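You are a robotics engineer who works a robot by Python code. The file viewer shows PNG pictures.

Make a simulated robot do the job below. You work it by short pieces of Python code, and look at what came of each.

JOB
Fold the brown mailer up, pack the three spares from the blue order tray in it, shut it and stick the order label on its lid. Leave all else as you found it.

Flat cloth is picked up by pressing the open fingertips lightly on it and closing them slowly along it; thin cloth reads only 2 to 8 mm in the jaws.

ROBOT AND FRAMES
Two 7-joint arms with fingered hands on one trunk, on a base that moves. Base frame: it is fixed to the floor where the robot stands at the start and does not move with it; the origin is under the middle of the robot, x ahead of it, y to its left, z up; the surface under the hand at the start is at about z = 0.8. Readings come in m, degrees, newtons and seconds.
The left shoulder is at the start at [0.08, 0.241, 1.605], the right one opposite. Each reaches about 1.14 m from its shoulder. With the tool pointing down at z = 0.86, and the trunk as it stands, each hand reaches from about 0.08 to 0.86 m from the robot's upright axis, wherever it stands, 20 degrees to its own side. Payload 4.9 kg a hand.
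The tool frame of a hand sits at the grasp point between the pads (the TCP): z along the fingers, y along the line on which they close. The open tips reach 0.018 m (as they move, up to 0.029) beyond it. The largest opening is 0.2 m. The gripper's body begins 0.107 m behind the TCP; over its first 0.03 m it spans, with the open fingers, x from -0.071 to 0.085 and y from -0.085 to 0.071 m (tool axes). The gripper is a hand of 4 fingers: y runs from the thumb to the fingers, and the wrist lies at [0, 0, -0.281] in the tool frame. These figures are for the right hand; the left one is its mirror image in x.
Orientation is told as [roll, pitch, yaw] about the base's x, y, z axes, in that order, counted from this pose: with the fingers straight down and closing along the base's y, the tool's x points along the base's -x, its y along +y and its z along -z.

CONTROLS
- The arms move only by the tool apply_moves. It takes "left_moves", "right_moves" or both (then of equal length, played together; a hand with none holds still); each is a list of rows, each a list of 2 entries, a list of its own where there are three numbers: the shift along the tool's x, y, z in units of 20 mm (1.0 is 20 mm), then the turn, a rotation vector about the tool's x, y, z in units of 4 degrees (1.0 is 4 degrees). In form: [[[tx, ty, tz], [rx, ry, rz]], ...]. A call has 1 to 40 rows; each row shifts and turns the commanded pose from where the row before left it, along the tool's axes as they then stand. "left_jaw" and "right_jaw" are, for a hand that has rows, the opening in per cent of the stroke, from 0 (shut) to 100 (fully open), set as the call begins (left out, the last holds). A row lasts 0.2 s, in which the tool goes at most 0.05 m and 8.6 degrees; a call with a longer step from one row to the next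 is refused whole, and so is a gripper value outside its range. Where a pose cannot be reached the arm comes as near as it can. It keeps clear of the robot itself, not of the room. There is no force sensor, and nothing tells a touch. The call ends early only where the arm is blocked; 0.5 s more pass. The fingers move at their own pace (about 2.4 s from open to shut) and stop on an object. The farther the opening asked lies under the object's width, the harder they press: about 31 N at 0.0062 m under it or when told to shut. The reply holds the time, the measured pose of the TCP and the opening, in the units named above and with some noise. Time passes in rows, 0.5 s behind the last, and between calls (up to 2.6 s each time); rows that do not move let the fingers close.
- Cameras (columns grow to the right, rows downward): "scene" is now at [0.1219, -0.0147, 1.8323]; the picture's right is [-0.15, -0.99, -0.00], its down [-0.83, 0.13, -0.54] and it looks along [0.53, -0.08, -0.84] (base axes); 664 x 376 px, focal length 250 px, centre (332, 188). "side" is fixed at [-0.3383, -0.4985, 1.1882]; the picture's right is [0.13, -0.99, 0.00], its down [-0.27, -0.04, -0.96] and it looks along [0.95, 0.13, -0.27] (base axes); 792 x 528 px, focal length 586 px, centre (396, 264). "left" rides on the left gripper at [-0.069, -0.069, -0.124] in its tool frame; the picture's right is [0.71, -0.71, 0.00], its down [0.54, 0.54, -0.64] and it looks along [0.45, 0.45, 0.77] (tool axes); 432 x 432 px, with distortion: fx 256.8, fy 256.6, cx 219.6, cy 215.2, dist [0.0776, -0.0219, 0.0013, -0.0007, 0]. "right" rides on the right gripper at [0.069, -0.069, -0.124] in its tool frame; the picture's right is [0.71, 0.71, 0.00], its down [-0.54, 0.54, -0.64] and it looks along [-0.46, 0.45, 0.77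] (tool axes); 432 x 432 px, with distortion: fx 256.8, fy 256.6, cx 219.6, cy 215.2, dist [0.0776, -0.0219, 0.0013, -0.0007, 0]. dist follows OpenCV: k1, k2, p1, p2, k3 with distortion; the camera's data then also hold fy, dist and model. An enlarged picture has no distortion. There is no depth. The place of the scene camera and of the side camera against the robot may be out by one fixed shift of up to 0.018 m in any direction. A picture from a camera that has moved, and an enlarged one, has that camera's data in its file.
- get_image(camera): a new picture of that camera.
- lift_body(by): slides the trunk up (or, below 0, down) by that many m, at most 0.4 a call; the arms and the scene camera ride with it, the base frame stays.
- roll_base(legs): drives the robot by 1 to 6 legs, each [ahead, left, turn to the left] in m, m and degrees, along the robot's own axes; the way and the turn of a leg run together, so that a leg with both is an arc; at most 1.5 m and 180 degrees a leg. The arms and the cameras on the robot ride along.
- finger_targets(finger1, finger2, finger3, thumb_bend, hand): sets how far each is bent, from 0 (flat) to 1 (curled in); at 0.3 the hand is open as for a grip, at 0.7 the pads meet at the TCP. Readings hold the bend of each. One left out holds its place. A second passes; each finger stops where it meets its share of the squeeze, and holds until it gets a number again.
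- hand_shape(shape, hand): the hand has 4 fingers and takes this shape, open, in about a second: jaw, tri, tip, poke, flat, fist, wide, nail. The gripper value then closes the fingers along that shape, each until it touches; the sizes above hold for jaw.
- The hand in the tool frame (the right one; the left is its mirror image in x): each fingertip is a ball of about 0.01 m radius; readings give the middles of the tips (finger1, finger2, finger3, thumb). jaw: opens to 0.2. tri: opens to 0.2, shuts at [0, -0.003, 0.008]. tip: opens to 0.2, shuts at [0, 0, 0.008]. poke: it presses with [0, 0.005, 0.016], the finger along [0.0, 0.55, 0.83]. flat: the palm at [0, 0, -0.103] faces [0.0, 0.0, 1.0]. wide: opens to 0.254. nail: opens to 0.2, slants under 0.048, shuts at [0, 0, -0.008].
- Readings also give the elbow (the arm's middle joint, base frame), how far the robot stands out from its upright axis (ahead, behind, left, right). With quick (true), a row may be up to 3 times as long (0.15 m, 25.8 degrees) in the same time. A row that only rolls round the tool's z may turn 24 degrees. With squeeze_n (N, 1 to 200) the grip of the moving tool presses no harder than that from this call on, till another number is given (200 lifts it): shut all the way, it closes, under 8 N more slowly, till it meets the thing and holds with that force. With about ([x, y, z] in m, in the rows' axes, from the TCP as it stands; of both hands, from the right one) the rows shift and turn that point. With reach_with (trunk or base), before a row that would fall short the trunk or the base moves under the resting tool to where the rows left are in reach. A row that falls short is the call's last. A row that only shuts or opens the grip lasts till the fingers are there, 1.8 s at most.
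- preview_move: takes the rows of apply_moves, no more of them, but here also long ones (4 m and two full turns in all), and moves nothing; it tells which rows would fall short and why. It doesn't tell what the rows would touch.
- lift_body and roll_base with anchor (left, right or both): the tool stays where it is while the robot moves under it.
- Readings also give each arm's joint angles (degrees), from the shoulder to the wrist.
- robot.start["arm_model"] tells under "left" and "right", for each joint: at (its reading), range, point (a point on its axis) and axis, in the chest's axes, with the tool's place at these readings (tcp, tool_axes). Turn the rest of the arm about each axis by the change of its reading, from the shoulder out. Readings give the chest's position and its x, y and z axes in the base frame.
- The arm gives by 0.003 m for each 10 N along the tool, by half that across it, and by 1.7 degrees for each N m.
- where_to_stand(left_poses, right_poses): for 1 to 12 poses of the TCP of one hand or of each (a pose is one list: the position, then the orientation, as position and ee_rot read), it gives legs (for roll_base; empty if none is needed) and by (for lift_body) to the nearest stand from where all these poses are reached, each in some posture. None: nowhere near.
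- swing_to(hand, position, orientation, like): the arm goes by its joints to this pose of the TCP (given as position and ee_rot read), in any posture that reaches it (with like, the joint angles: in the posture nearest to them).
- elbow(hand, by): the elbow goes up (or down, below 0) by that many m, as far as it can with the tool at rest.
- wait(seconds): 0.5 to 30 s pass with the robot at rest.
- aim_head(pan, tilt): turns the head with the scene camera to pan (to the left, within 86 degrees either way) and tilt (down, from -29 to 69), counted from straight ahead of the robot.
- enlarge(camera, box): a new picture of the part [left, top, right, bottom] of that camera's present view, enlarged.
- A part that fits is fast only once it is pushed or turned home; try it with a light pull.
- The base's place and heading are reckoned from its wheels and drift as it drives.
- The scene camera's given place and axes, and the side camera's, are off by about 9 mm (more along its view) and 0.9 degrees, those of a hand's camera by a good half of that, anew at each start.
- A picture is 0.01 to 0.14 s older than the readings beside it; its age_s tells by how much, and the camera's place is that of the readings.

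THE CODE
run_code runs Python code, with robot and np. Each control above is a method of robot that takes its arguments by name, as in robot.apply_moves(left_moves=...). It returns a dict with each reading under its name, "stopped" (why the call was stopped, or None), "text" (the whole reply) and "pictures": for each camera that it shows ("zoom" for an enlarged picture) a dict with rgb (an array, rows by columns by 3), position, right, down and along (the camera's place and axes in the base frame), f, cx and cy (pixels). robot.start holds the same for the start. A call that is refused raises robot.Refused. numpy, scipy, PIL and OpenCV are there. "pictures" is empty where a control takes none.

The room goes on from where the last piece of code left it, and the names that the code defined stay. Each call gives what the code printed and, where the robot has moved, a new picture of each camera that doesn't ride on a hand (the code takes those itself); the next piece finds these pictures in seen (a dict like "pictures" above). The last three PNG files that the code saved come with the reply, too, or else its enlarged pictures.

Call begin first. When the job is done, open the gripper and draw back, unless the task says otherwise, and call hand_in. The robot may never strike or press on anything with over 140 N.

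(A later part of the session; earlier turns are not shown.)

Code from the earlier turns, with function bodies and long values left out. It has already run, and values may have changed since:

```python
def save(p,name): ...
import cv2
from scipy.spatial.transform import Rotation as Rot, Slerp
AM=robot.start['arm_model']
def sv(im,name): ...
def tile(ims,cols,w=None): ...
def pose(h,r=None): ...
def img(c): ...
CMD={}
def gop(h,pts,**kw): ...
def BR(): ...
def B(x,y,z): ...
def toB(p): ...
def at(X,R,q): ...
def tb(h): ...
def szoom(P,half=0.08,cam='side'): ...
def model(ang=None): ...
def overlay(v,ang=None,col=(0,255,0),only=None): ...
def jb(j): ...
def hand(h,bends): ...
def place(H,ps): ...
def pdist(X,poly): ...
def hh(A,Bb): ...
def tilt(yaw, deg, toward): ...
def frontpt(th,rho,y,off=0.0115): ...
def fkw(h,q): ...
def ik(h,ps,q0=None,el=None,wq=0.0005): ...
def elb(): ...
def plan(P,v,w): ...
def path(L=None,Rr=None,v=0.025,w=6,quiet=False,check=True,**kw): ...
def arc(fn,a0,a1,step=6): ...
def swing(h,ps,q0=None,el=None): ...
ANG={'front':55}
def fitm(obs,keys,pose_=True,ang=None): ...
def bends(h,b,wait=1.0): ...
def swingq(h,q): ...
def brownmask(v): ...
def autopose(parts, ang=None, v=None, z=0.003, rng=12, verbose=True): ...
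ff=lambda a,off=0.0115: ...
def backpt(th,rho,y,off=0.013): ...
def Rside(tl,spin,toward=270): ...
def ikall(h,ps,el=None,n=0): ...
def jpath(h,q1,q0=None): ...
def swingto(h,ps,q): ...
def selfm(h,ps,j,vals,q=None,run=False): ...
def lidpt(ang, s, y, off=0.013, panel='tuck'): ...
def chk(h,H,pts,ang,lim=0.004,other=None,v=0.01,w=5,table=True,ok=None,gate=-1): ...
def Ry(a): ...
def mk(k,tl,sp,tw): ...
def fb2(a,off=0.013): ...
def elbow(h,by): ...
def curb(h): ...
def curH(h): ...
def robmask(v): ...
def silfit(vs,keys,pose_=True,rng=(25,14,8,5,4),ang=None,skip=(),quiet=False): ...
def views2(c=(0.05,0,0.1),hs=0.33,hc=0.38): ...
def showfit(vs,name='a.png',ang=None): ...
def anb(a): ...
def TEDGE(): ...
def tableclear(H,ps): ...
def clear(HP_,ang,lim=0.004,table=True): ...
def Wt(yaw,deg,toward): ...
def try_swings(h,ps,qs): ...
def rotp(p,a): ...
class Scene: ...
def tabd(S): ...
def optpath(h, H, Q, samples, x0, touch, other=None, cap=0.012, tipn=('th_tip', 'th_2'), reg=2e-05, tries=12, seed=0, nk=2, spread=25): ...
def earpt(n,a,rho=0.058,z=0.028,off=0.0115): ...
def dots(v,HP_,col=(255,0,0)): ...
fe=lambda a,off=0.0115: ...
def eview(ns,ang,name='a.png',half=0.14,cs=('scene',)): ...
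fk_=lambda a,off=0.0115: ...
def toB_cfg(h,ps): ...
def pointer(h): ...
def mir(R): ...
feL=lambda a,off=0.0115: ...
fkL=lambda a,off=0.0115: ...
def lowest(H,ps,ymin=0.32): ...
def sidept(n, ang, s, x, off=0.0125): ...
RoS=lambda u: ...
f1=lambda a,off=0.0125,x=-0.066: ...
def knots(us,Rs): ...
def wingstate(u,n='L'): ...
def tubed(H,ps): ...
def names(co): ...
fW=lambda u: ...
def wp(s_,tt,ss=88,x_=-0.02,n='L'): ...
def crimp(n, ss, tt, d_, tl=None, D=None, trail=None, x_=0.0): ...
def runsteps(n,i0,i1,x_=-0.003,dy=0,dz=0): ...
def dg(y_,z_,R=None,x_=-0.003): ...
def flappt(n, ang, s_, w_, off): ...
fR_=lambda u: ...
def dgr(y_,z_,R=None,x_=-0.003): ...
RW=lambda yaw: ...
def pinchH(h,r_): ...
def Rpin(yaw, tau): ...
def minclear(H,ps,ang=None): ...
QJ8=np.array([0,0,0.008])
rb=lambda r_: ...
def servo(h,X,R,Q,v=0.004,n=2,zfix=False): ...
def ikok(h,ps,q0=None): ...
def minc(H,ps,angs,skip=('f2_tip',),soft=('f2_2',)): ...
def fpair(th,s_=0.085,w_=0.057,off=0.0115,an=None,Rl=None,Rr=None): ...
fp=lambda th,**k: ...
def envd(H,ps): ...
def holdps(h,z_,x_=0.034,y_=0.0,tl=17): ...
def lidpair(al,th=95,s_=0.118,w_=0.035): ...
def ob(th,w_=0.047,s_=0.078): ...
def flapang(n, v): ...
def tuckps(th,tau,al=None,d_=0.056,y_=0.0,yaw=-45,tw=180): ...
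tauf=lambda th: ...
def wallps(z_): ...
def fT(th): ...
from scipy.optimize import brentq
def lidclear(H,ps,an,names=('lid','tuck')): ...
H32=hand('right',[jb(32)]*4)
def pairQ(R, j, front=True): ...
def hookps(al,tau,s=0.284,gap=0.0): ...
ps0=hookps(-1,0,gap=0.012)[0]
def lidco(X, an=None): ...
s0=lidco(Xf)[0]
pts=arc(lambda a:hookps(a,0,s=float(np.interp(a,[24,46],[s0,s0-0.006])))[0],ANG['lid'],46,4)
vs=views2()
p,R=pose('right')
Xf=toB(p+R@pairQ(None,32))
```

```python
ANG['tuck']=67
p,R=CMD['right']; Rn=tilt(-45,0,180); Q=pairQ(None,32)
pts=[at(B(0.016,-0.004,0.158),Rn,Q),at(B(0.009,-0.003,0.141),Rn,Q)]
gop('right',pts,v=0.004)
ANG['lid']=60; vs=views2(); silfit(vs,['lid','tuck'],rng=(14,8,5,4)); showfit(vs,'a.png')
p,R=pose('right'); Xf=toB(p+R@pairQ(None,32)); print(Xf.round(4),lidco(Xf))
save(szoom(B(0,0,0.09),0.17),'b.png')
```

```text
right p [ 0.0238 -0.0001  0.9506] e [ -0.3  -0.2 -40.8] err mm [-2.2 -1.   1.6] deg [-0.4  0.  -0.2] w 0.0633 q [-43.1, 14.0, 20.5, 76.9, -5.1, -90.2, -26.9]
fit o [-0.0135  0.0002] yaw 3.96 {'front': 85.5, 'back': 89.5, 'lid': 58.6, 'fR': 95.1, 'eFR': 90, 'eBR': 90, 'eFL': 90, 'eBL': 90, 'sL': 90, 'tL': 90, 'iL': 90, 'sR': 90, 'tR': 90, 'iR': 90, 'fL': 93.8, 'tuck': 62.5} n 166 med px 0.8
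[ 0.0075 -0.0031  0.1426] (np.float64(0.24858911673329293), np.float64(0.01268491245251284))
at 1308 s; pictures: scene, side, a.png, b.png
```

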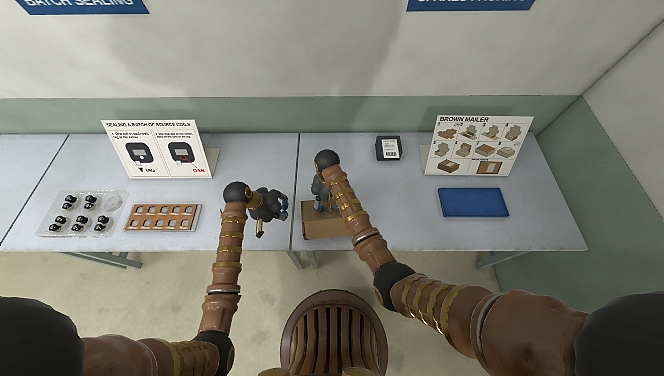

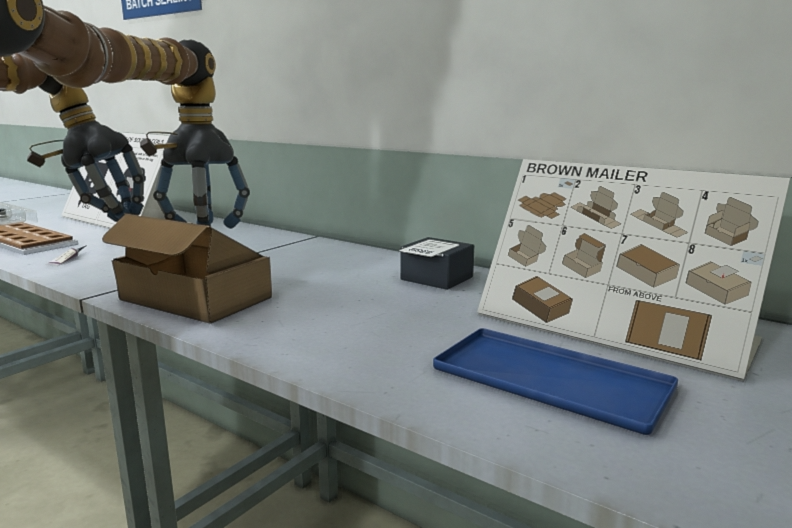

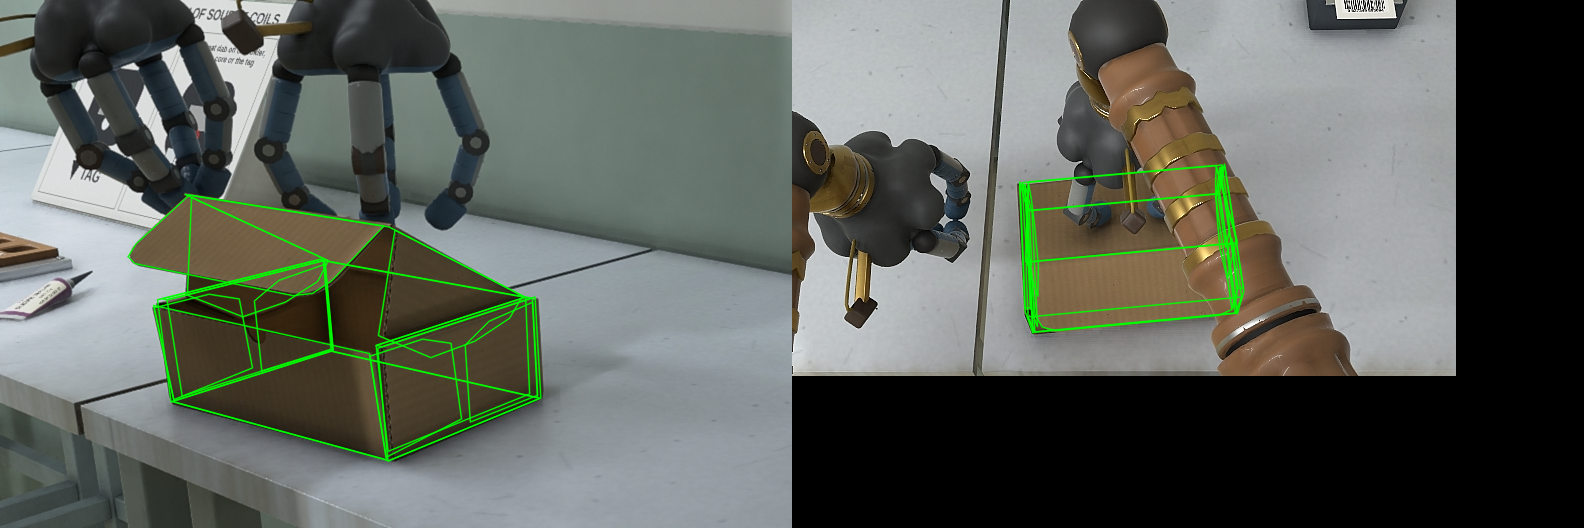

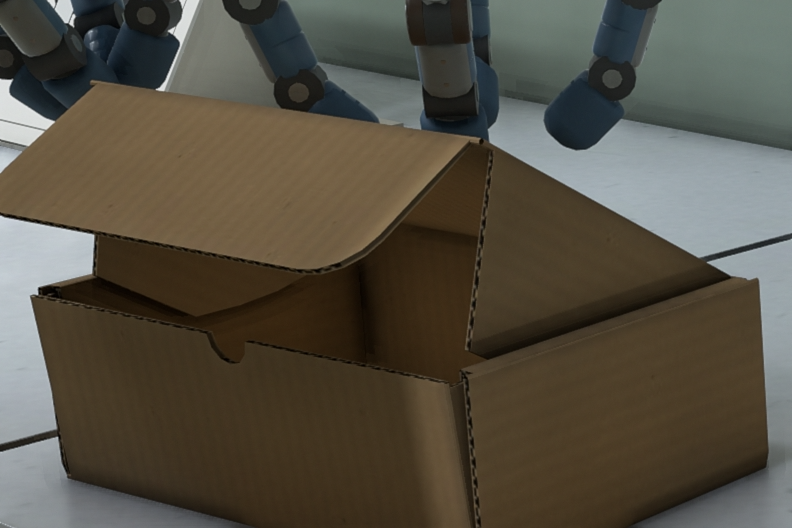

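```python
p,R=CMD['right']
gop('right',[(p+BR()@np.array([0.012,0,0.045]),R)],v=0.005)
gop('right',[(p+BR()@np.array([0.0,-0.02,0.10]),tilt(-45,8,180))],v=0.01)
ANG['lid']=40; ANG['tuck']=63; vs=views2(); silfit(vs,['lid','tuck'],rng=(25,14,8,5,4)); showfit(vs,'a.png')
def strad(al,th,e=0.02,j=34,o_r=0.0125,o_f=0.0125,y=0.0):
    an={**ANG,'lid':al+90-ANG['back'],'tuck':th}; L=2*(0.01+j/1000.)/np.sqrt(2)
    Xr=lidpt(an,0.309-e,y,o_r)
    d=brentq(lambda d:np.linalg.norm(lidpt(an,0.309+d,y,o_f)-Xr)-L,0.005,0.074)
    Xf=lidpt(an,0.309+d,y,o_f); v=toB(Xf)-toB(Xr); tau=np.degrees(np.arctan2(-v[2],-v[0]))
    R=tilt(-45,tau,180)
    return at(Xr,R,pairQ(R,j,False)),an,d,tau
for al,th in [(40,63),(48,63),(52,80),(55,104),(62,104),(68,104)]:
    ps,an,d,tau=strad(al,th); H=hand('right',[jb(34)]*4)
    print(al,th,'d %.3f tau %.1f'%(d,tau),toB(ps[0]).round(3),'tip',toB(lidpt(an,0.383,0,0)).round(4),clear(place(H,ps),an,0.008),ikok('right',ps))
```

```text
right p [0.0372 0.0007 0.9945] e [ -0.3  -0.1 -40.9] err mm [-0.7 -1.   0.5] deg [-0.3  0.1 -0.3] w 0.0638 q [-42.3, 15.2, 20.1, 81.4, -5.3, -95.6, -27.8]
right p [ 0.0249 -0.0188  1.0512] e [  5.5  -5.5 -41. ] err mm [-2.5  0.3  2.2] deg [-0.   0.2  0.3] w 0.0638 q [-43.5, 8.4, 18.8, 97.2, -5.3, -97.6, -26.6]
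fit o [-0.0129  0.0008] yaw 4.41 {'front': 85.5, 'back': 89.5, 'lid': 35.9, 'fR': 95.1, 'eFR': 90, 'eBR': 90, 'eFL': 90, 'eBL': 90, 'sL': 90, 'tL': 90, 'iL': 90, 'sR': 90, 'tR': 90, 'iR': 90, 'fL': 93.8, 'tuck': 63.0} n 179 med px 0.6
40 63 d 0.037 tau -10.3 [-0.026 -0.     0.206] tip [-0.0915  0.      0.183 ] {'f2_2/lid': 8, 'f2_tip/lid': 2, 'f3_2/lid': 8, 'f3_tip/lid': 2, 'f1_tip/tuck': 2, 'th_tip/tuck': 2} (np.True_, 8, array([ -44.,   13.,   20.,   85.,   -1., -107.,  -26.]))
48 63 d 0.037 tau -2.3 [-0.042 -0.     0.19 ] tip [-0.1036  0.      0.1585] {'f2_2/lid': 8, 'f2_tip/lid': 2, 'f3_2/lid': 8, 'f3_tip/lid': 2, 'f1_tip/tuck': 2, 'th_tip/tuck': 2} (np.True_, 15, array([ -46.,    6.,   17.,   92.,   -1., -100.,  -22.]))
52 80 d 0.039 tau 13.1 [-0.05   0.     0.175] tip [-0.0963  0.      0.1274] {'f2_2/lid': 7, 'f2_tip/lid': 2, 'f3_2/lid': 7, 'f3_tip/lid': 2, 'f1_tip/tuck': 2, 'th_tip/tuck': 2} (np.True_, 31, array([-48.,  -4.,  12., 100.,  -6., -84., -14.]))
55 104 d 0.044 tau 34.9 [-0.053  0.     0.158] tip [-0.0725 -0.      0.1015] {'f2_2/lid': 6, 'f2_tip/lid': 2, 'f3_2/lid': 6, 'f3_tip/lid': 2, 'f1_2/tuck': 7, 'f1_tip/tuck': 2, 'th_2/tuck': 7, 'th_tip/tuck': 2} (np.True_, 46, array([-50., -14.,   5., 101., -23., -61.,   2.]))
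62 104 d 0.044 tau 41.9 [-0.061  0.     0.142] tip [-0.0735 -0.      0.0831] {'f2_2/lid': 6, 'f2_tip/lid': 2, 'f3_2/lid': 6, 'f3_tip/lid': 2, 'f1_2/tuck': 7, 'f1_tip/tuck': 1, 'th_2/tuck': 7, 'th_tip/tuck': 1} (np.True_, 50, array([-51., -16.,   3.,  97., -34., -53.,  12.]))
68 104 d 0.044 tau 47.9 [-0.066  0.     0.127] tip [-0.0726  0.      0.0673] {'f1_2/front': 8, 'f1_tip/front': 6, 'th_2/front': 8, 'th_tip/front': 6, 'f2_2/lid': 6, 'f2_tip/lid': 2, 'f3_2/lid': 6, 'f3_tip/lid': 2, 'f1_2/tuck': 7, 'f1_tip/tuck': 1, 'th_2/tuck': 7, 'th_tip/tuck': 1} (np.True_, 49, array([-53., -17.,   2.,  93., -45., -48.,  24.]))
at 1313 s; pictures: scene, side, a.png
```

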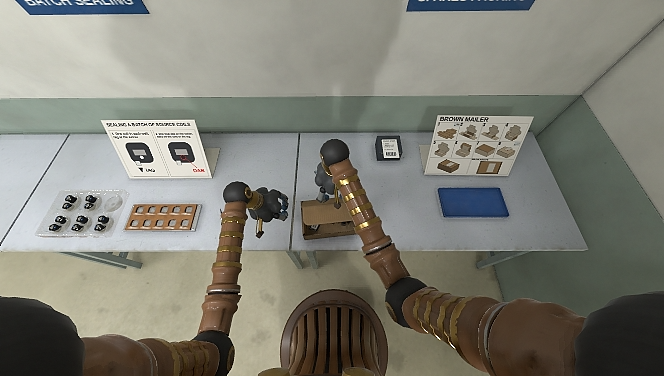

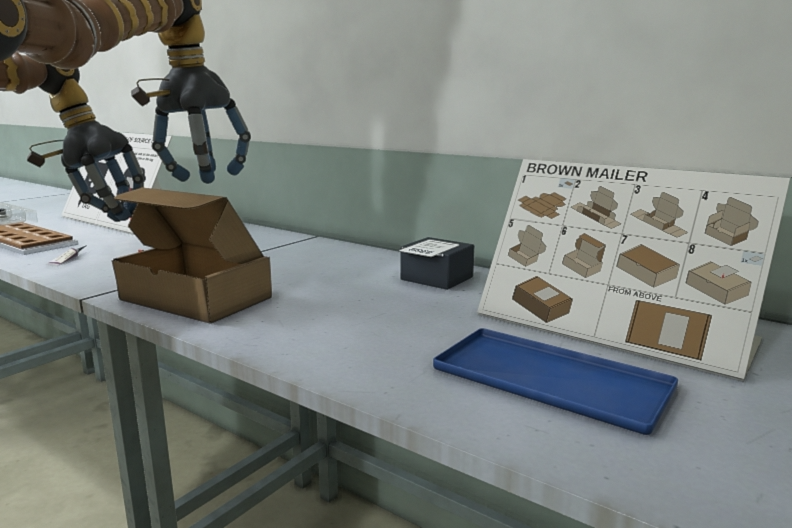

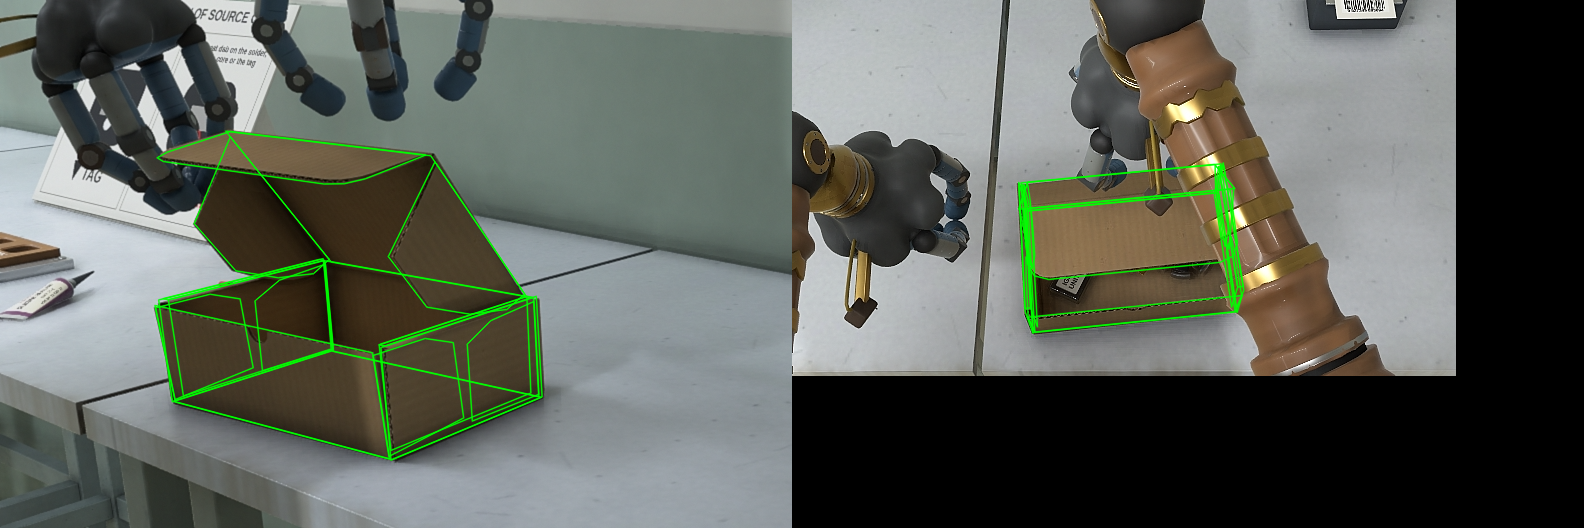

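```python
def armS(h,ps,H,q0=None):
    q,d,el=ik(h,ps,q0); p,R,pts=fkw(h,q); wr=ps[0]-0.281*ps[1][:,2]
    S_,N_=place(H,ps); ex=[np.r_[toB(el+(wr-el)*t),0.065-0.015*t] for t in np.linspace(0,1,10)]
    return (np.r_[S_,np.array(ex)],list(N_)+['fore']*10),q
H34=hand('right',[jb(34)]*4); H35L=hand('left',[jb(35)]*4)
def backps(yaw,lean,toward=90,y=0.01,z=0.06,gap=0.0,H=H35L,an=None):
    an=an or ANG; R=tilt(yaw,lean,toward)
    f=lambda x: lidclear(H,at(B(x,y,z),R,QJ8),an,('back','lid'))[0]-gap
    x=brentq(f,0.105,0.2); ps=at(B(x,y,z),R,QJ8); return ps,x,lidclear(H,ps,an,('back','lid'))[1]
for yaw in (-135,-225,-45):
  for lean in (20,):
    ps,x,w=backps(yaw,lean); AL,q=armS('left',ps,H35L)
    out=[]
    for al,th,tau in [(40,63,0),(52,80,None),(68,104,None),(90,90,10)]:
        pr,an,d,t=strad(al,th)
        if tau is not None:
            R=tilt(-45,tau,180); pr=at(lidpt(an,0.289,0,0.0125),R,pairQ(R,34,False))
        out.append(hh(AL,armS('right',pr,H34)[0]))
    print(yaw,lean,round(x,4),w,ikok('left',ps),clear(place(H35L,ps),ANG,0.006),out,envd(H35L,ps))
```

```text
-135 20 0.142 th_1/back (np.True_, 43, array([-21.,  26.,  21.,  45.,  12., -67., -42.])) {'th_1/back': 0, 'th_1/lid': 0, 'cam/lid': 6} [(6, 'cam', 'f2_2'), (22, 'cam', 'f2_1'), (58, 'cam', 'f2_2'), (50, 'cam', 'f2_1')] {'card': np.float64(0.471), 'sign': np.float64(0.482), 'disp': np.float64(0.25), 'tube': np.float64(0.317), 'cap': np.float64(0.297)}
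-225 20 0.142 f1_1/back (np.True_, 43, array([ -14.,   25.,    8.,   45.,   18.,  -67., -129.])) {'f1_1/back': 0, 'f1_1/lid': 0} [(33, 'fore', 'palm'), (60, 'fore', 'wrist'), (104, 'f2_1', 'f3_tip'), (77, 'fore', 'wrist')] {'card': np.float64(0.471), 'sign': np.float64(0.437), 'disp': np.float64(0.25), 'tube': np.float64(0.259), 'cap': np.float64(0.245)}
-45 20 0.142 f3_1/back (np.True_, 43, array([-27.,  28.,  36.,  45.,   4., -68.,  44.])) {'f3_1/back': 0, 'f3_1/lid': 0} [(24, 'fore', 'palm'), (36, 'fore', 'wrist'), (104, 'th_1', 'f3_tip'), (59, 'fore', 'wrist')] {'card': np.float64(0.469), 'sign': np.float64(0.482), 'disp': np.float64(0.25), 'tube': np.float64(0.317), 'cap': np.float64(0.297)}
at 1313 s; pictures: none, as the robot has not moved
```

```python
def fclear(H,ps,an,names):
    S_,N_=place(H,ps); M=model(an); d=np.min([pdist(S_[:,:3],M[n]) for n in names],0)-S_[:,3]-0.0015
    out={}
    for k in ('f1','f2','f3','th'):
        ii=[i for i,n in enumerate(N_) if n.startswith(k)]; i=ii[int(d[ii].argmin())]; out[k]=(round(d[i]*1000,1),N_[i],(S_[i,:3]*1000).round(0).tolist())
    return out
for j in (45,60):
  H=hand('left',[jb(j)]*4)
  for yaw in (-228,-225,-220,-215):
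    ps,x,w=backps(yaw,20,z=0.062,y=0.015,H=H); o=fclear(H,ps,ANG,('back','lid'))
    print(j,yaw,round(x,4),[v for v in o.values() if v[0]<15],'lowest',round((place(H,ps)[0][:,2]-place(H,ps)[0][:,3]).min(),3))
print(AM['left']['range'])
```

```text
45 -228 0.1428 [(np.float64(0.0), 'f1_1', [89.0, 89.0, 90.0]), (np.float64(7.8), 'f2_2', [97.0, -19.0, 90.0])] lowest 0.038
45 -225 0.1451 [(np.float64(0.0), 'f1_1', [88.0, 86.0, 91.0]), (np.float64(12.3), 'f2_2', [102.0, -21.0, 91.0])] lowest 0.039
45 -220 0.149 [(np.float64(0.0), 'f1_1', [90.0, 77.0, 86.0])] lowest 0.038
45 -215 0.1524 [(np.float64(-0.0), 'f1_1', [89.0, 71.0, 88.0])] lowest 0.037
60 -228 0.1481 [(np.float64(0.0), 'f1_1', [91.0, 91.0, 84.0]), (np.float64(4.0), 'f2_2', [94.0, -28.0, 86.0])] lowest 0.034
60 -225 0.1513 [(np.float64(-0.0), 'f1_1', [90.0, 88.0, 85.0]), (np.float64(9.8), 'f2_2', [100.0, -30.0, 87.0])] lowest 0.035
60 -220 0.1558 [(np.float64(-0.0), 'f1_1', [90.0, 83.0, 87.0])] lowest 0.034
60 -215 0.1595 [(np.float64(-0.0), 'f1_1', [89.0, 77.0, 89.0])] lowest 0.032
[[-107.0, 107.0], [-66.0, 124.0], [-147.0, 147.0], [2.0, 147.0], [-164.0, 164.0], [-115.0, 115.0], [-172.0, 172.0]]
at 1313 s; pictures: none, as the robot has not moved
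```

```python
H60L=hand('left',[jb(60)]*4)
psB,x,w=backps(-230,20,z=0.062,y=0.003,H=H60L,gap=0.002); print(x,fclear(H60L,psB,ANG,('back','lid')),ikok('left',psB))
RB_=psB[1]
pre=(B(-0.045,0,0.245),tilt(-45,15,180))
chk('right',H34,[pre],ANG,lim=0.015,other=curH('left'),ok=())
gop('right',[pre],v=0.015,jaw=34,squeeze_n=200)
ptsL=[(B(0.06,0.24,0.17),tilt(-180,20,110)),(B(0.17,0.22,0.15),RB_),(B(x+0.02,0.08,0.11),RB_),(psB[0]+BR()@np.array([0.015,0,0.0]),RB_)]
AR=armS('right',pre,H34)[0]
for p_ in ptsL+[psB]: print(ikok('left',p_),hh(armS('left',p_,H60L)[0],AR),envd(H60L,p_))
chk('left',H60L,ptsL,ANG,lim=0.012,other=curH('right'),ok=())
```

```text
0.14795096128936228 {'f1': (np.float64(2.0), 'f1_1', [91.0, 86.0, 90.0]), 'f2': (np.float64(2.0), 'f2_2', [93.0, -38.0, 85.0]), 'f3': (np.float64(103.8), 'f3_tip', [193.0, -47.0, 80.0]), 'th': (np.float64(112.7), 'th_tip', [202.0, 45.0, 47.0])} (np.True_, 38, array([ -14.,   27.,    7.,   43.,   18.,  -66., -134.]))
chk {} (108, 'f2_1', 'palm')
right p [-0.0575 -0.0049  1.0465] e [ 10.6 -10.6 -41.6] err mm [ 0.2 -2.2  1.5] deg [-0.1  0.  -0. ] w 0.0677 q [-48.9, -4.4, 12.6, 109.6, -6.8, -92.4, -15.0]
(np.True_, 26, array([-15.,   2.,  29.,  92.,  19., -89., -98.])) (116, 'f2_1', 'f2_1') {'card': np.float64(0.694), 'sign': np.float64(0.361), 'disp': np.float64(0.49), 'tube': np.float64(0.149), 'cap': np.float64(0.172)}
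(np.True_, 23, array([   2.,   22.,   12.,   62.,   15.,  -87., -149.])) (162, 'f2_1', 'f2_1') {'card': np.float64(0.664), 'sign': np.float64(0.271), 'disp': np.float64(0.437), 'tube': np.float64(0.158), 'cap': np.float64(0.155)}
(np.True_, 34, array([  -8.,   24.,    8.,   53.,   17.,  -75., -138.])) (92, 'fore', 'palm') {'card': np.float64(0.521), 'sign': np.float64(0.371), 'disp': np.float64(0.294), 'tube': np.float64(0.236), 'cap': np.float64(0.22)}
(np.True_, 35, array([ -13.,   30.,    7.,   37.,   18.,  -64., -135.])) (43, 'fore', 'palm') {'card': np.float64(0.444), 'sign': np.float64(0.432), 'disp': np.float64(0.219), 'tube': np.float64(0.271), 'cap': np.float64(0.25)}
(np.True_, 38, array([ -14.,   27.,    7.,   43.,   18.,  -66., -134.])) (36, 'fore', 'palm') {'card': np.float64(0.445), 'sign': np.float64(0.438), 'disp': np.float64(0.224), 'tube': np.float64(0.269), 'cap': np.float64(0.251)}
chk {} (106, 'palm', 'f2_2')
at 1314 s; pictures: scene, side
```

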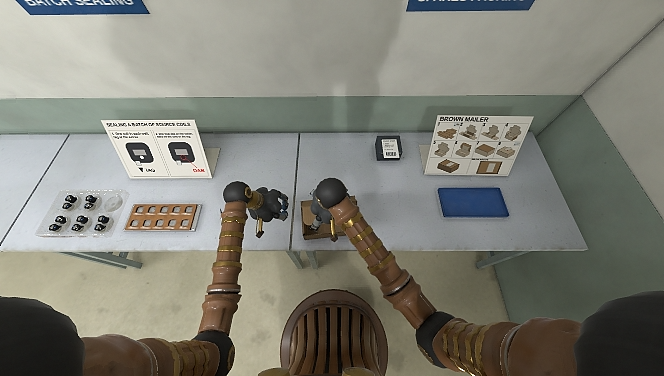

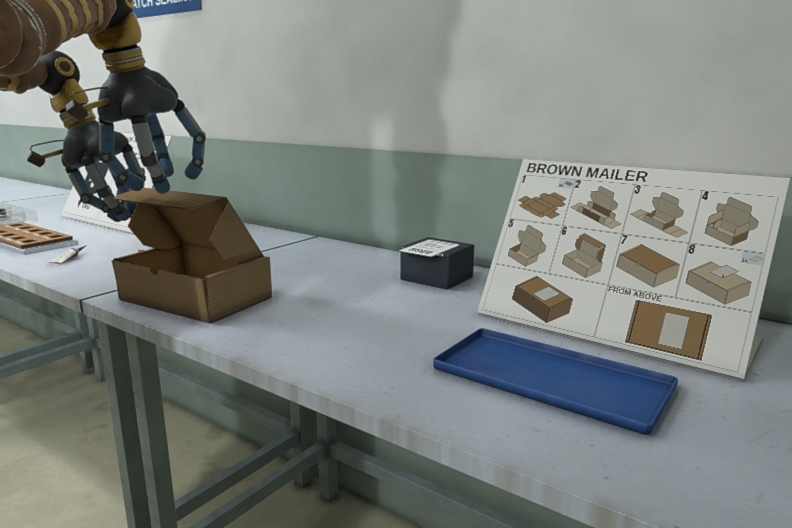

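```python
gop('left',ptsL[:2],v=0.02,w=7,jaw=60)
gop('left',ptsL[2:],v=0.015,w=6)
print(curb('left'))
gop('left',[psB],v=0.004)
print(fclear(hand('left',curb('left')),pose('left'),ANG,('back','lid')))
vs=views2(); silfit(vs,['lid','tuck'],rng=(14,8,5,4)); showfit(vs,'a.png')
save(img('left'),'b.png')
```

```text
left p [0.1361 0.2346 0.9505] e [ 13.3  15.4 136.2] err mm [-3.6  1.5  0.5] deg [-0.2 -0.1 -0. ] w 0.1192 q [-9.6, 22.0, 30.3, 65.1, 8.8, -88.9, -153.6]
left p [0.1498 0.0186 0.8708] e [ 13.4  15.1 136.2] err mm [ 0.7 -0.4  1.3] deg [-0.1  0.2 -0. ] w 0.1192 q [-21.7, 29.9, 26.6, 39.9, 8.0, -65.9, -139.6]
[0.47000000000000003, 0.46, 0.46, 0.46]
left p [0.1328 0.0169 0.8718] e [ 13.3  15.1 136.2] err mm [-1.4 -0.9  2.3] deg [-0.   0.2 -0. ] w 0.1192 q [-23.9, 26.4, 26.6, 45.9, 9.3, -68.2, -138.3]
{'f1': (np.float64(1.8), 'f1_1', [92.0, 79.0, 86.0]), 'f2': (np.float64(1.3), 'f2_2', [91.0, -39.0, 88.0]), 'f3': (np.float64(102.3), 'f3_tip', [192.0, -48.0, 83.0]), 'th': (np.float64(111.2), 'th_tip', [200.0, 44.0, 49.0])}
fit o [-0.0124  0.0008] yaw 4.64 {'front': 85.5, 'back': 89.5, 'lid': 36.0, 'fR': 95.1, 'eFR': 90, 'eBR': 90, 'eFL': 90, 'eBL': 90, 'sL': 90, 'tL': 90, 'iL': 90, 'sR': 90, 'tR': 90, 'iR': 90, 'fL': 93.8, 'tuck': 61.1} n 145 med px 0.6
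at 1323 s; pictures: scene, side, a.png, b.png
```

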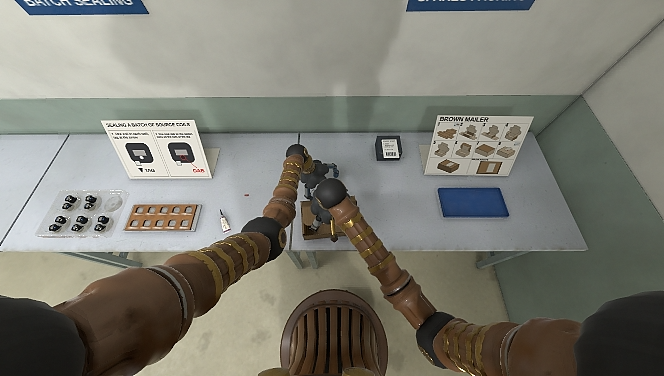

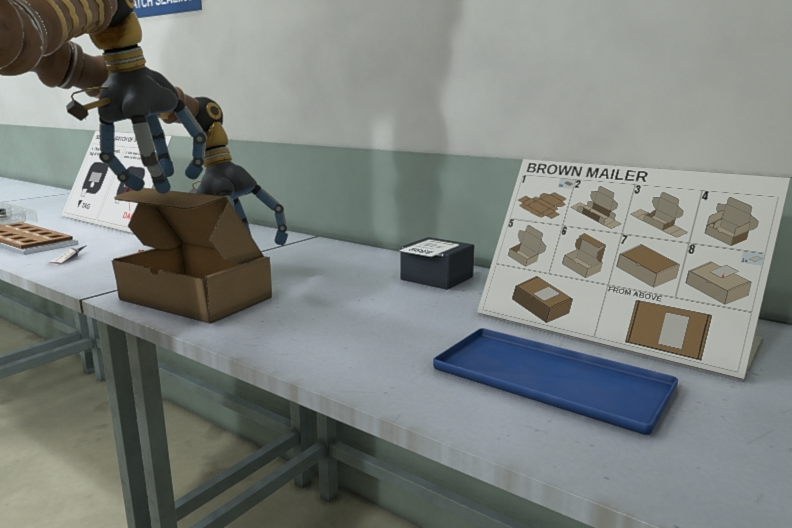

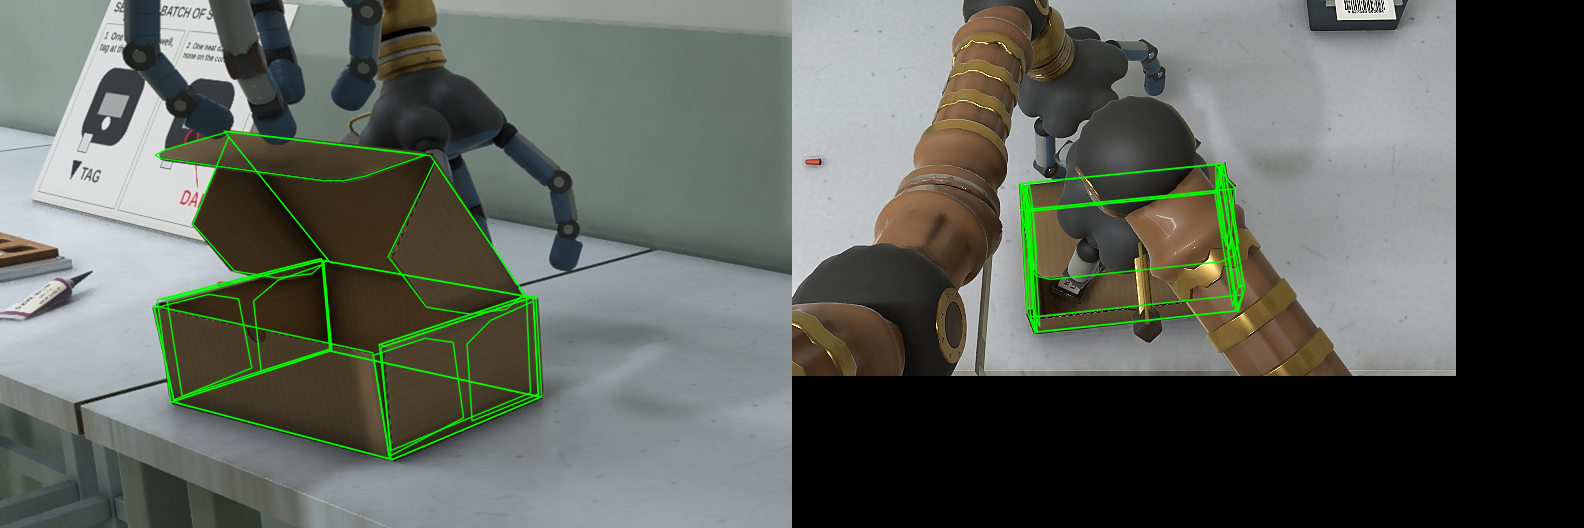

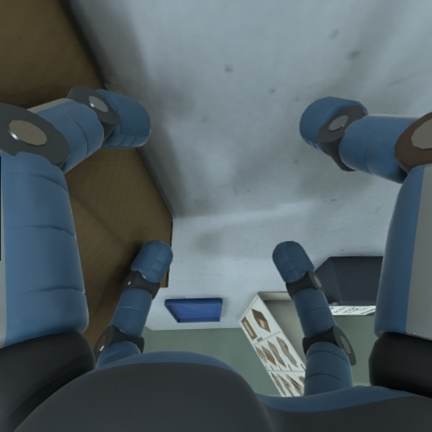

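```python
ANG['tuck']=62
R=tilt(-45,7,180); P1=at(lidpt(ANG,0.309+0.036,0,0.019),R,pairQ(R,34))
seqs=[P1]+[strad(a,t)[0] for a,t in [(43,80),(48,80),(53,82)]]
AL=armS('left',pose('left'),H60L)[0]
for p_ in seqs: print(toB(p_[0]).round(3),ikok('right',p_),hh(AL,armS('right',p_,H34)[0]))
gop('right',seqs[:1],v=0.008); gop('right',seqs[1:],v=0.004,w=2)
ANG.update(lid=53.5,tuck=82); vs=views2(); silfit(vs,['lid','tuck'],rng=(14,8,5,4)); showfit(vs,'a.png'); tb('right'); tb('left')
save(img('right'),'b.png')
```

```text
[-0.018 -0.     0.233] (np.True_, 18, array([-46.,   3.,  15., 100.,  -4., -97., -21.])) (15, 'fore', 'palm')
[-0.034  0.     0.194] (np.True_, 20, array([-46.,   3.,  15.,  96.,  -2., -95., -20.])) (30, 'fore', 'palm')
[-0.043  0.     0.184] (np.True_, 26, array([-48.,  -1.,  14.,  98.,  -4., -89., -17.])) (37, 'fore', 'wrist')
[-0.052  0.     0.172] (np.True_, 34, array([-49.,  -6.,  12., 100.,  -7., -81., -13.])) (42, 'fore', 'fore')
right p [-0.033  -0.0011  1.0339] e [  4.9  -4.9 -40.4] err mm [-2.4 -0.5  1.1] deg [-0.   0.1  0.2] w 0.0677 q [-46.2, 2.7, 15.0, 101.6, -3.8, -97.7, -20.4]
right p [-0.0672 -0.0047  0.973 ] e [ 11.3 -10.6 -41.1] err mm [-3.4 -1.4  0.8] deg [0.3 0.2 0.4] w 0.0683 q [-48.5, -6.5, 11.1, 101.4, -6.6, -81.5, -13.1]
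fit o [-0.012   0.0009] yaw 4.27 {'front': 85.5, 'back': 89.5, 'lid': 55.1, 'fR': 95.1, 'eFR': 90, 'eBR': 90, 'eFL': 90, 'eBL': 90, 'sL': 90, 'tL': 90, 'iL': 90, 'sR': 90, 'tR': 90, 'iR': 90, 'fL': 93.8, 'tuck': 79.7} n 119 med px 0.5
right tips B mm [[-83.3, 29.8, 159.1], [-24.2, 29.4, 173.2], [-22.4, -31.6, 173.8], [-82.4, -33.2, 157.3]] [0.57, 0.57, 0.56, 0.56]
left tips B mm [[101.5, 51.5, 46.4], [92.7, -39.8, 79.8], [190.1, -47.1, 83.1], [199.6, 44.8, 49.1]] [0.46, 0.46, 0.46, 0.46]
at 1329 s; pictures: scene, side, a.png, b.png
```

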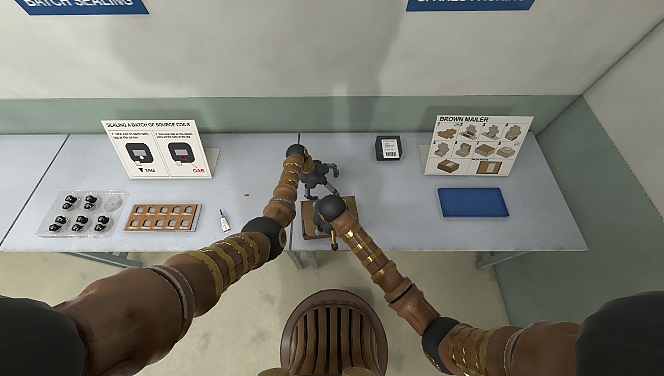

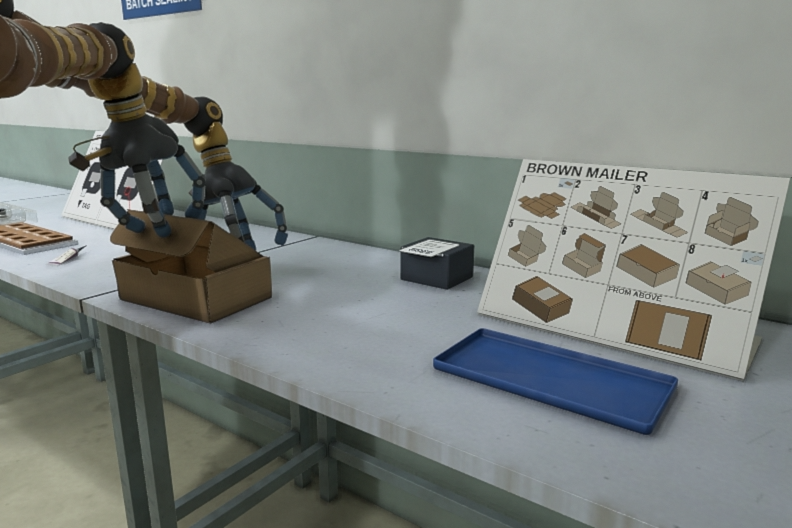

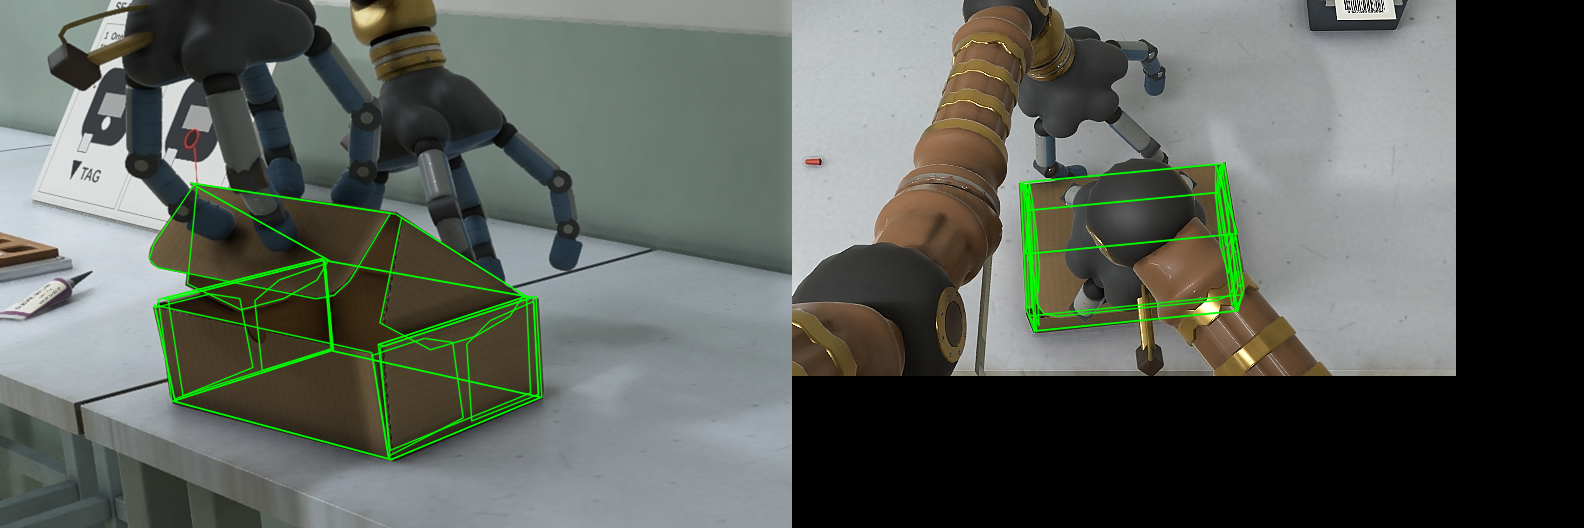

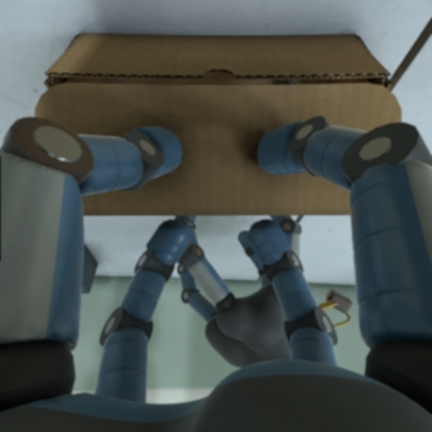

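```python
gop('right',[strad(a,t)[0] for a,t in [(53.5,87),(54,92),(54.5,97),(55,103)]],v=0.004,w=2)
ANG.update(lid=56,tuck=101); vs=views2(); silfit(vs,['lid','tuck'],rng=(14,8,5,4)); tb('right'); tb('left')
v=img('right'); sv(tile([overlay(vs[0],ANG),cv2.resize(overlay(v,ANG,only=('tuck','front')),(528,528))],2),'a.png')
print('tip',toB(lidpt(ANG,0.383,0,0)).round(4))
```

```text
right p [-0.0675 -0.0035  0.9616] e [ 25.4 -23.2 -45.9] err mm [-2.9 -0.5  3. ] deg [0.  0.1 0.1] w 0.0679 q [-55.4, -14.5, 8.8, 101.6, -22.3, -62.7, 3.0]
fit o [-0.0097  0.0004] yaw 3.56 {'front': 85.5, 'back': 89.5, 'lid': 59.3, 'fR': 95.1, 'eFR': 90, 'eBR': 90, 'eFL': 90, 'eBL': 90, 'sL': 90, 'tL': 90, 'iL': 90, 'sR': 90, 'tR': 90, 'iR': 90, 'fL': 93.8, 'tuck': 97.5} n 152 med px 0.5
right tips B mm [[-79.2, 30.0, 138.2], [-28.3, 30.7, 171.7], [-26.8, -30.4, 172.9], [-78.5, -32.1, 138.2]] [0.57, 0.57, 0.56, 0.56]
left tips B mm [[98.9, 52.8, 48.3], [91.0, -38.7, 81.6], [188.4, -45.0, 85.0], [197.0, 47.0, 51.1]] [0.46, 0.46, 0.46, 0.46]
tip [-0.0812 -0.      0.0945]
at 1332 s; pictures: scene, side, a.png
```

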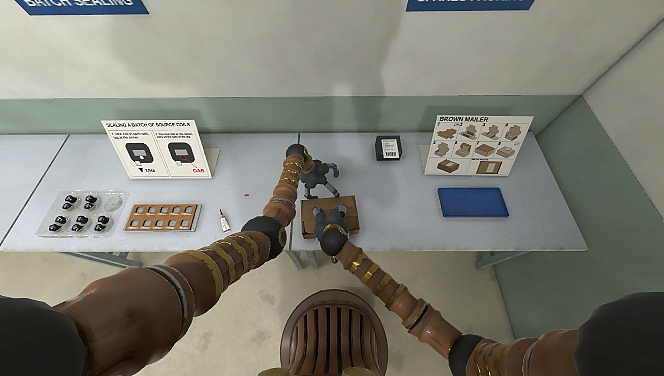

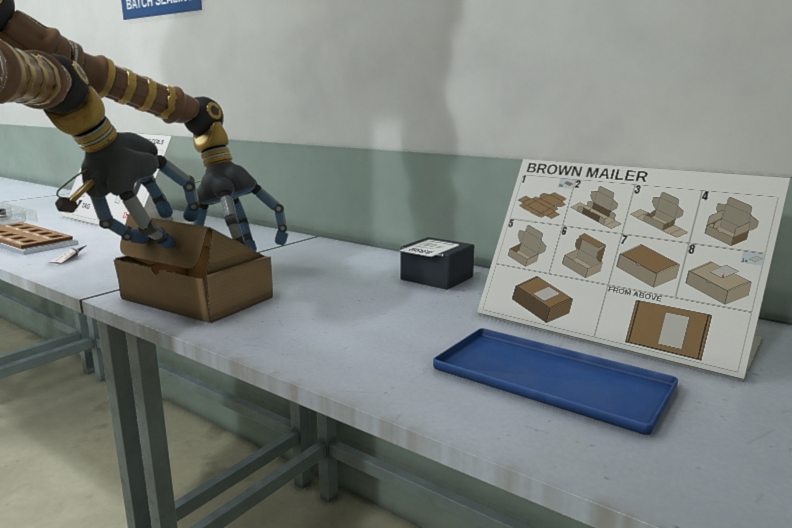

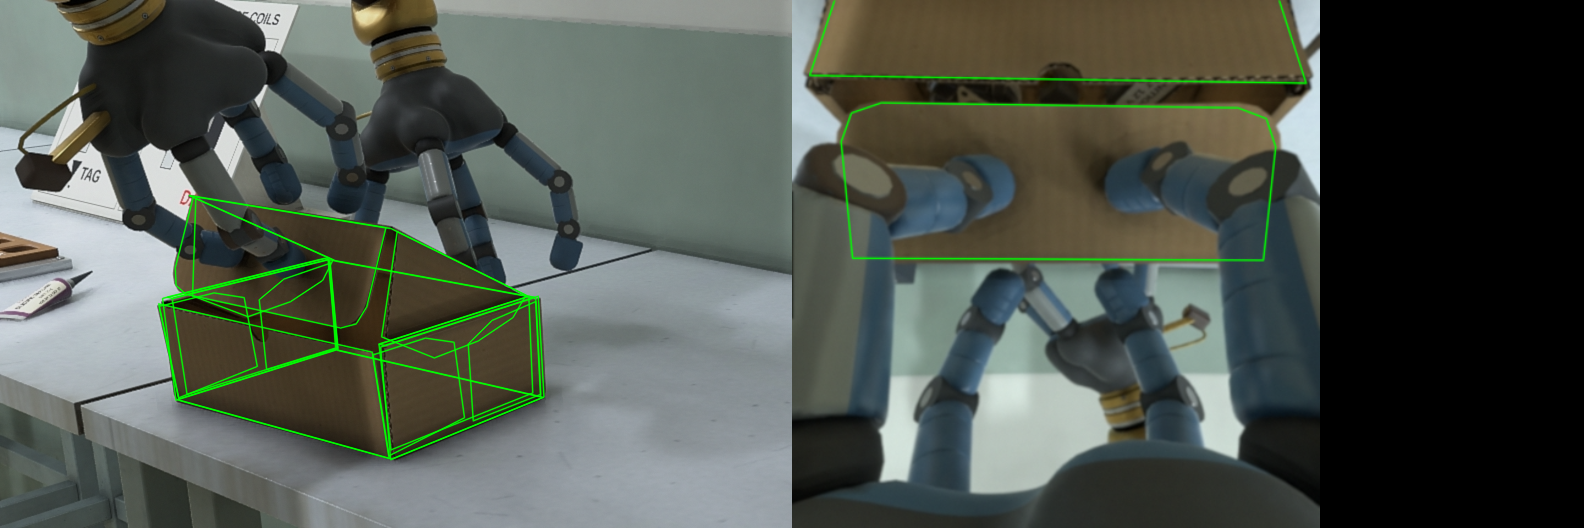

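```python
p,R=CMD['right']
gop('right',[(p+BR()@np.array([0.945,0,-0.2])*0.0045,R)],v=0.002)
def look7(fitk=('lid','tuck')):
    global vs,v
    vs=views2(); silfit(vs,list(fitk),rng=(8,5,4)); v=img('right')
    sv(tile([overlay(vs[0],ANG),cv2.resize(overlay(v,ANG,only=('tuck','front')),(528,528))],2),'a.png')
    tip=toB(lidpt(ANG,0.383,0,0)); print('tip',tip.round(4),'radius %.4f'%np.hypot(tip[0]-0.0777,tip[2]-0.084))
    p,R=pose('right'); Xf=toB(p+R@pairQ(R,34)); Xr=toB(p+R@pairQ(R,34,False))
    print('front pair',Xf.round(4),'D %.4f'%np.hypot(Xf[0]-0.0777,Xf[2]-0.084),'rear',Xr.round(4),np.round(lidco(Xr),4))
    save(szoom(B(-0.06,0,0.09),0.15),'b.png')
ANG['tuck']=102; look7()
```

```text
right p [-0.0627 -0.0045  0.9587] e [ 25.4 -23.2 -45.9] err mm [-2.4 -1.8  1. ] deg [0.  0.1 0.1] w 0.0678 q [-55.3, -14.1, 9.2, 101.0, -22.1, -62.3, 2.5]
fit o [-0.0096  0.0006] yaw 3.59 {'front': 85.5, 'back': 89.5, 'lid': 59.9, 'fR': 95.1, 'eFR': 90, 'eBR': 90, 'eFL': 90, 'eBL': 90, 'sL': 90, 'tL': 90, 'iL': 90, 'sR': 90, 'tR': 90, 'iR': 90, 'fL': 93.8, 'tuck': 104.3} n 151 med px 0.6
tip [-0.073  -0.      0.0898] radius 0.1508
front pair [-0.0748 -0.002   0.1347] D 0.1607 rear [-0.0231 -0.0013  0.1694] [0.2882 0.0222]
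at 1333 s; pictures: scene, side, a.png, b.png
```

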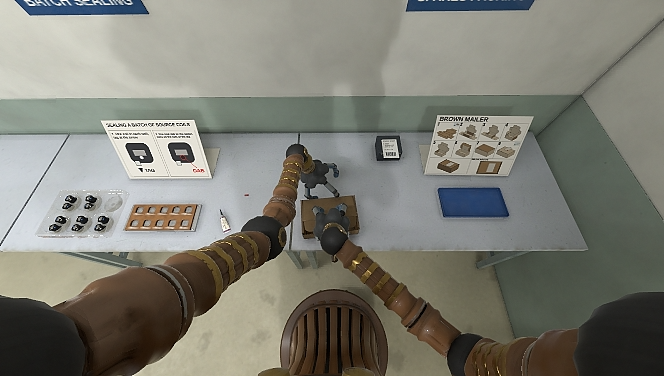

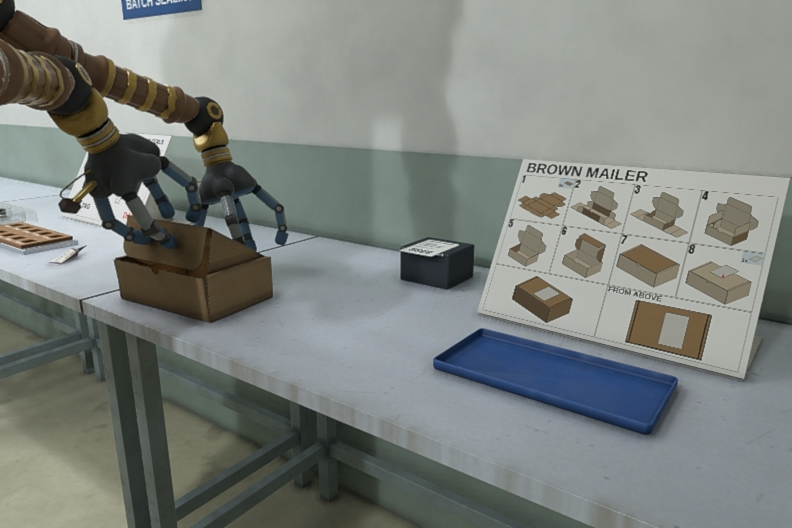

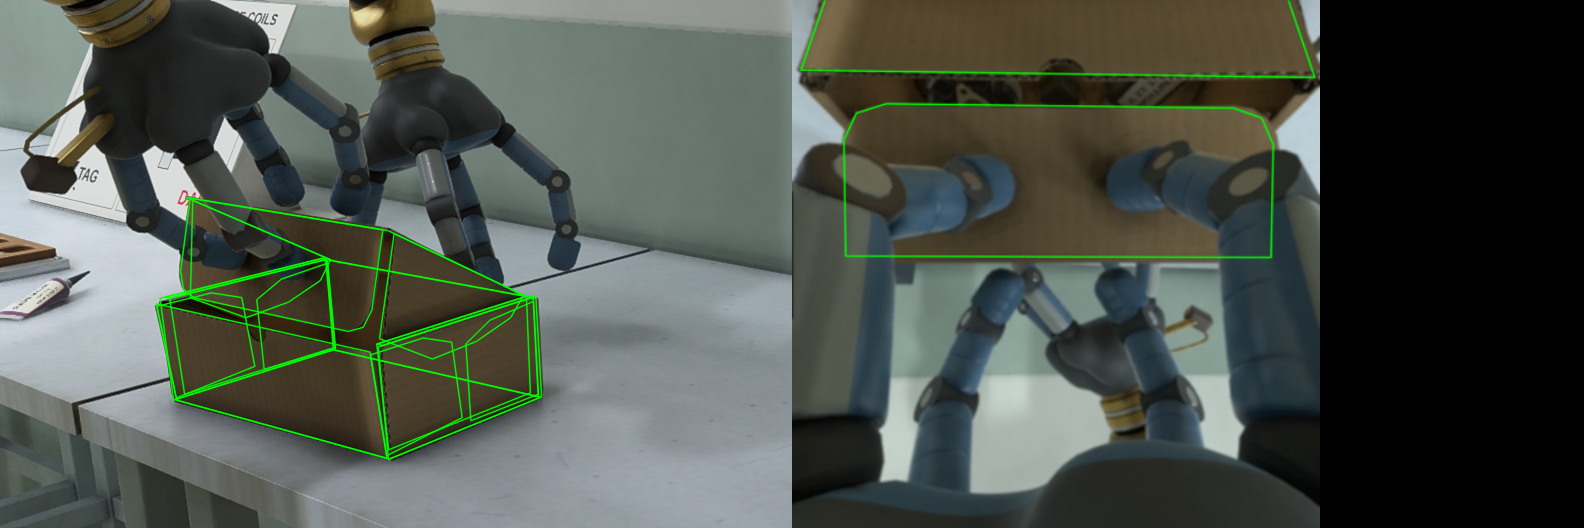

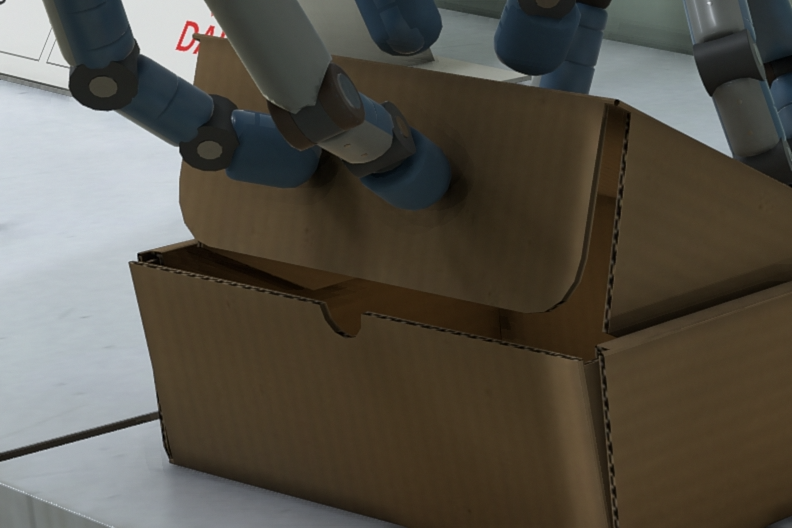

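```python
def abouthinge(ps,deg):
    Hh=B(0.0777,0,0.084); Rr_=Rot.from_rotvec(np.radians(deg)*(BR()@np.array([0,-1.,0]))).as_matrix()
    return (Hh+Rr_@(ps[0]-Hh),Rr_@ps[1])
c0=CMD['right']
pts=[abouthinge(c0,a) for a in (2.5,5,7.5,10)]
print([toB(q[0]+q[1]@pairQ(None,34)).round(4) for q in pts], ikok('right',pts[-1]))
gop('right',pts,v=0.003,w=2)
ANG['lid']=69; look7()
```

```text
[array([-0.0742, -0.0004,  0.1271]), array([-0.0759, -0.0004,  0.1204]), array([-0.0774, -0.0004,  0.1137]), array([-0.0785, -0.0004,  0.1069])] (np.True_, 50, array([-56., -16.,   5.,  95., -38., -52.,  18.]))
right p [-0.0744 -0.0045  0.9349] e [ 34.1 -29.5 -49.8] err mm [-3.3 -1.2  0.6] deg [-0.1  0.1  0.1] w 0.0679 q [-55.6, -17.1, 4.5, 95.8, -37.9, -51.9, 18.0]
fit o [-0.0096  0.0005] yaw 3.50 {'front': 85.5, 'back': 89.5, 'lid': 69.4, 'fR': 95.1, 'eFR': 90, 'eBR': 90, 'eFL': 90, 'eBL': 90, 'sL': 90, 'tL': 90, 'iL': 90, 'sR': 90, 'tR': 90, 'iR': 90, 'fL': 93.8, 'tuck': 104.3} n 162 med px 0.5
tip [-0.0719 -0.      0.0649] radius 0.1508
front pair [-0.0818 -0.0015  0.1076] D 0.1612 rear [-0.037  -0.0007  0.1507] [0.289  0.0209]
at 1336 s; pictures: scene, side, a.png, b.png
```

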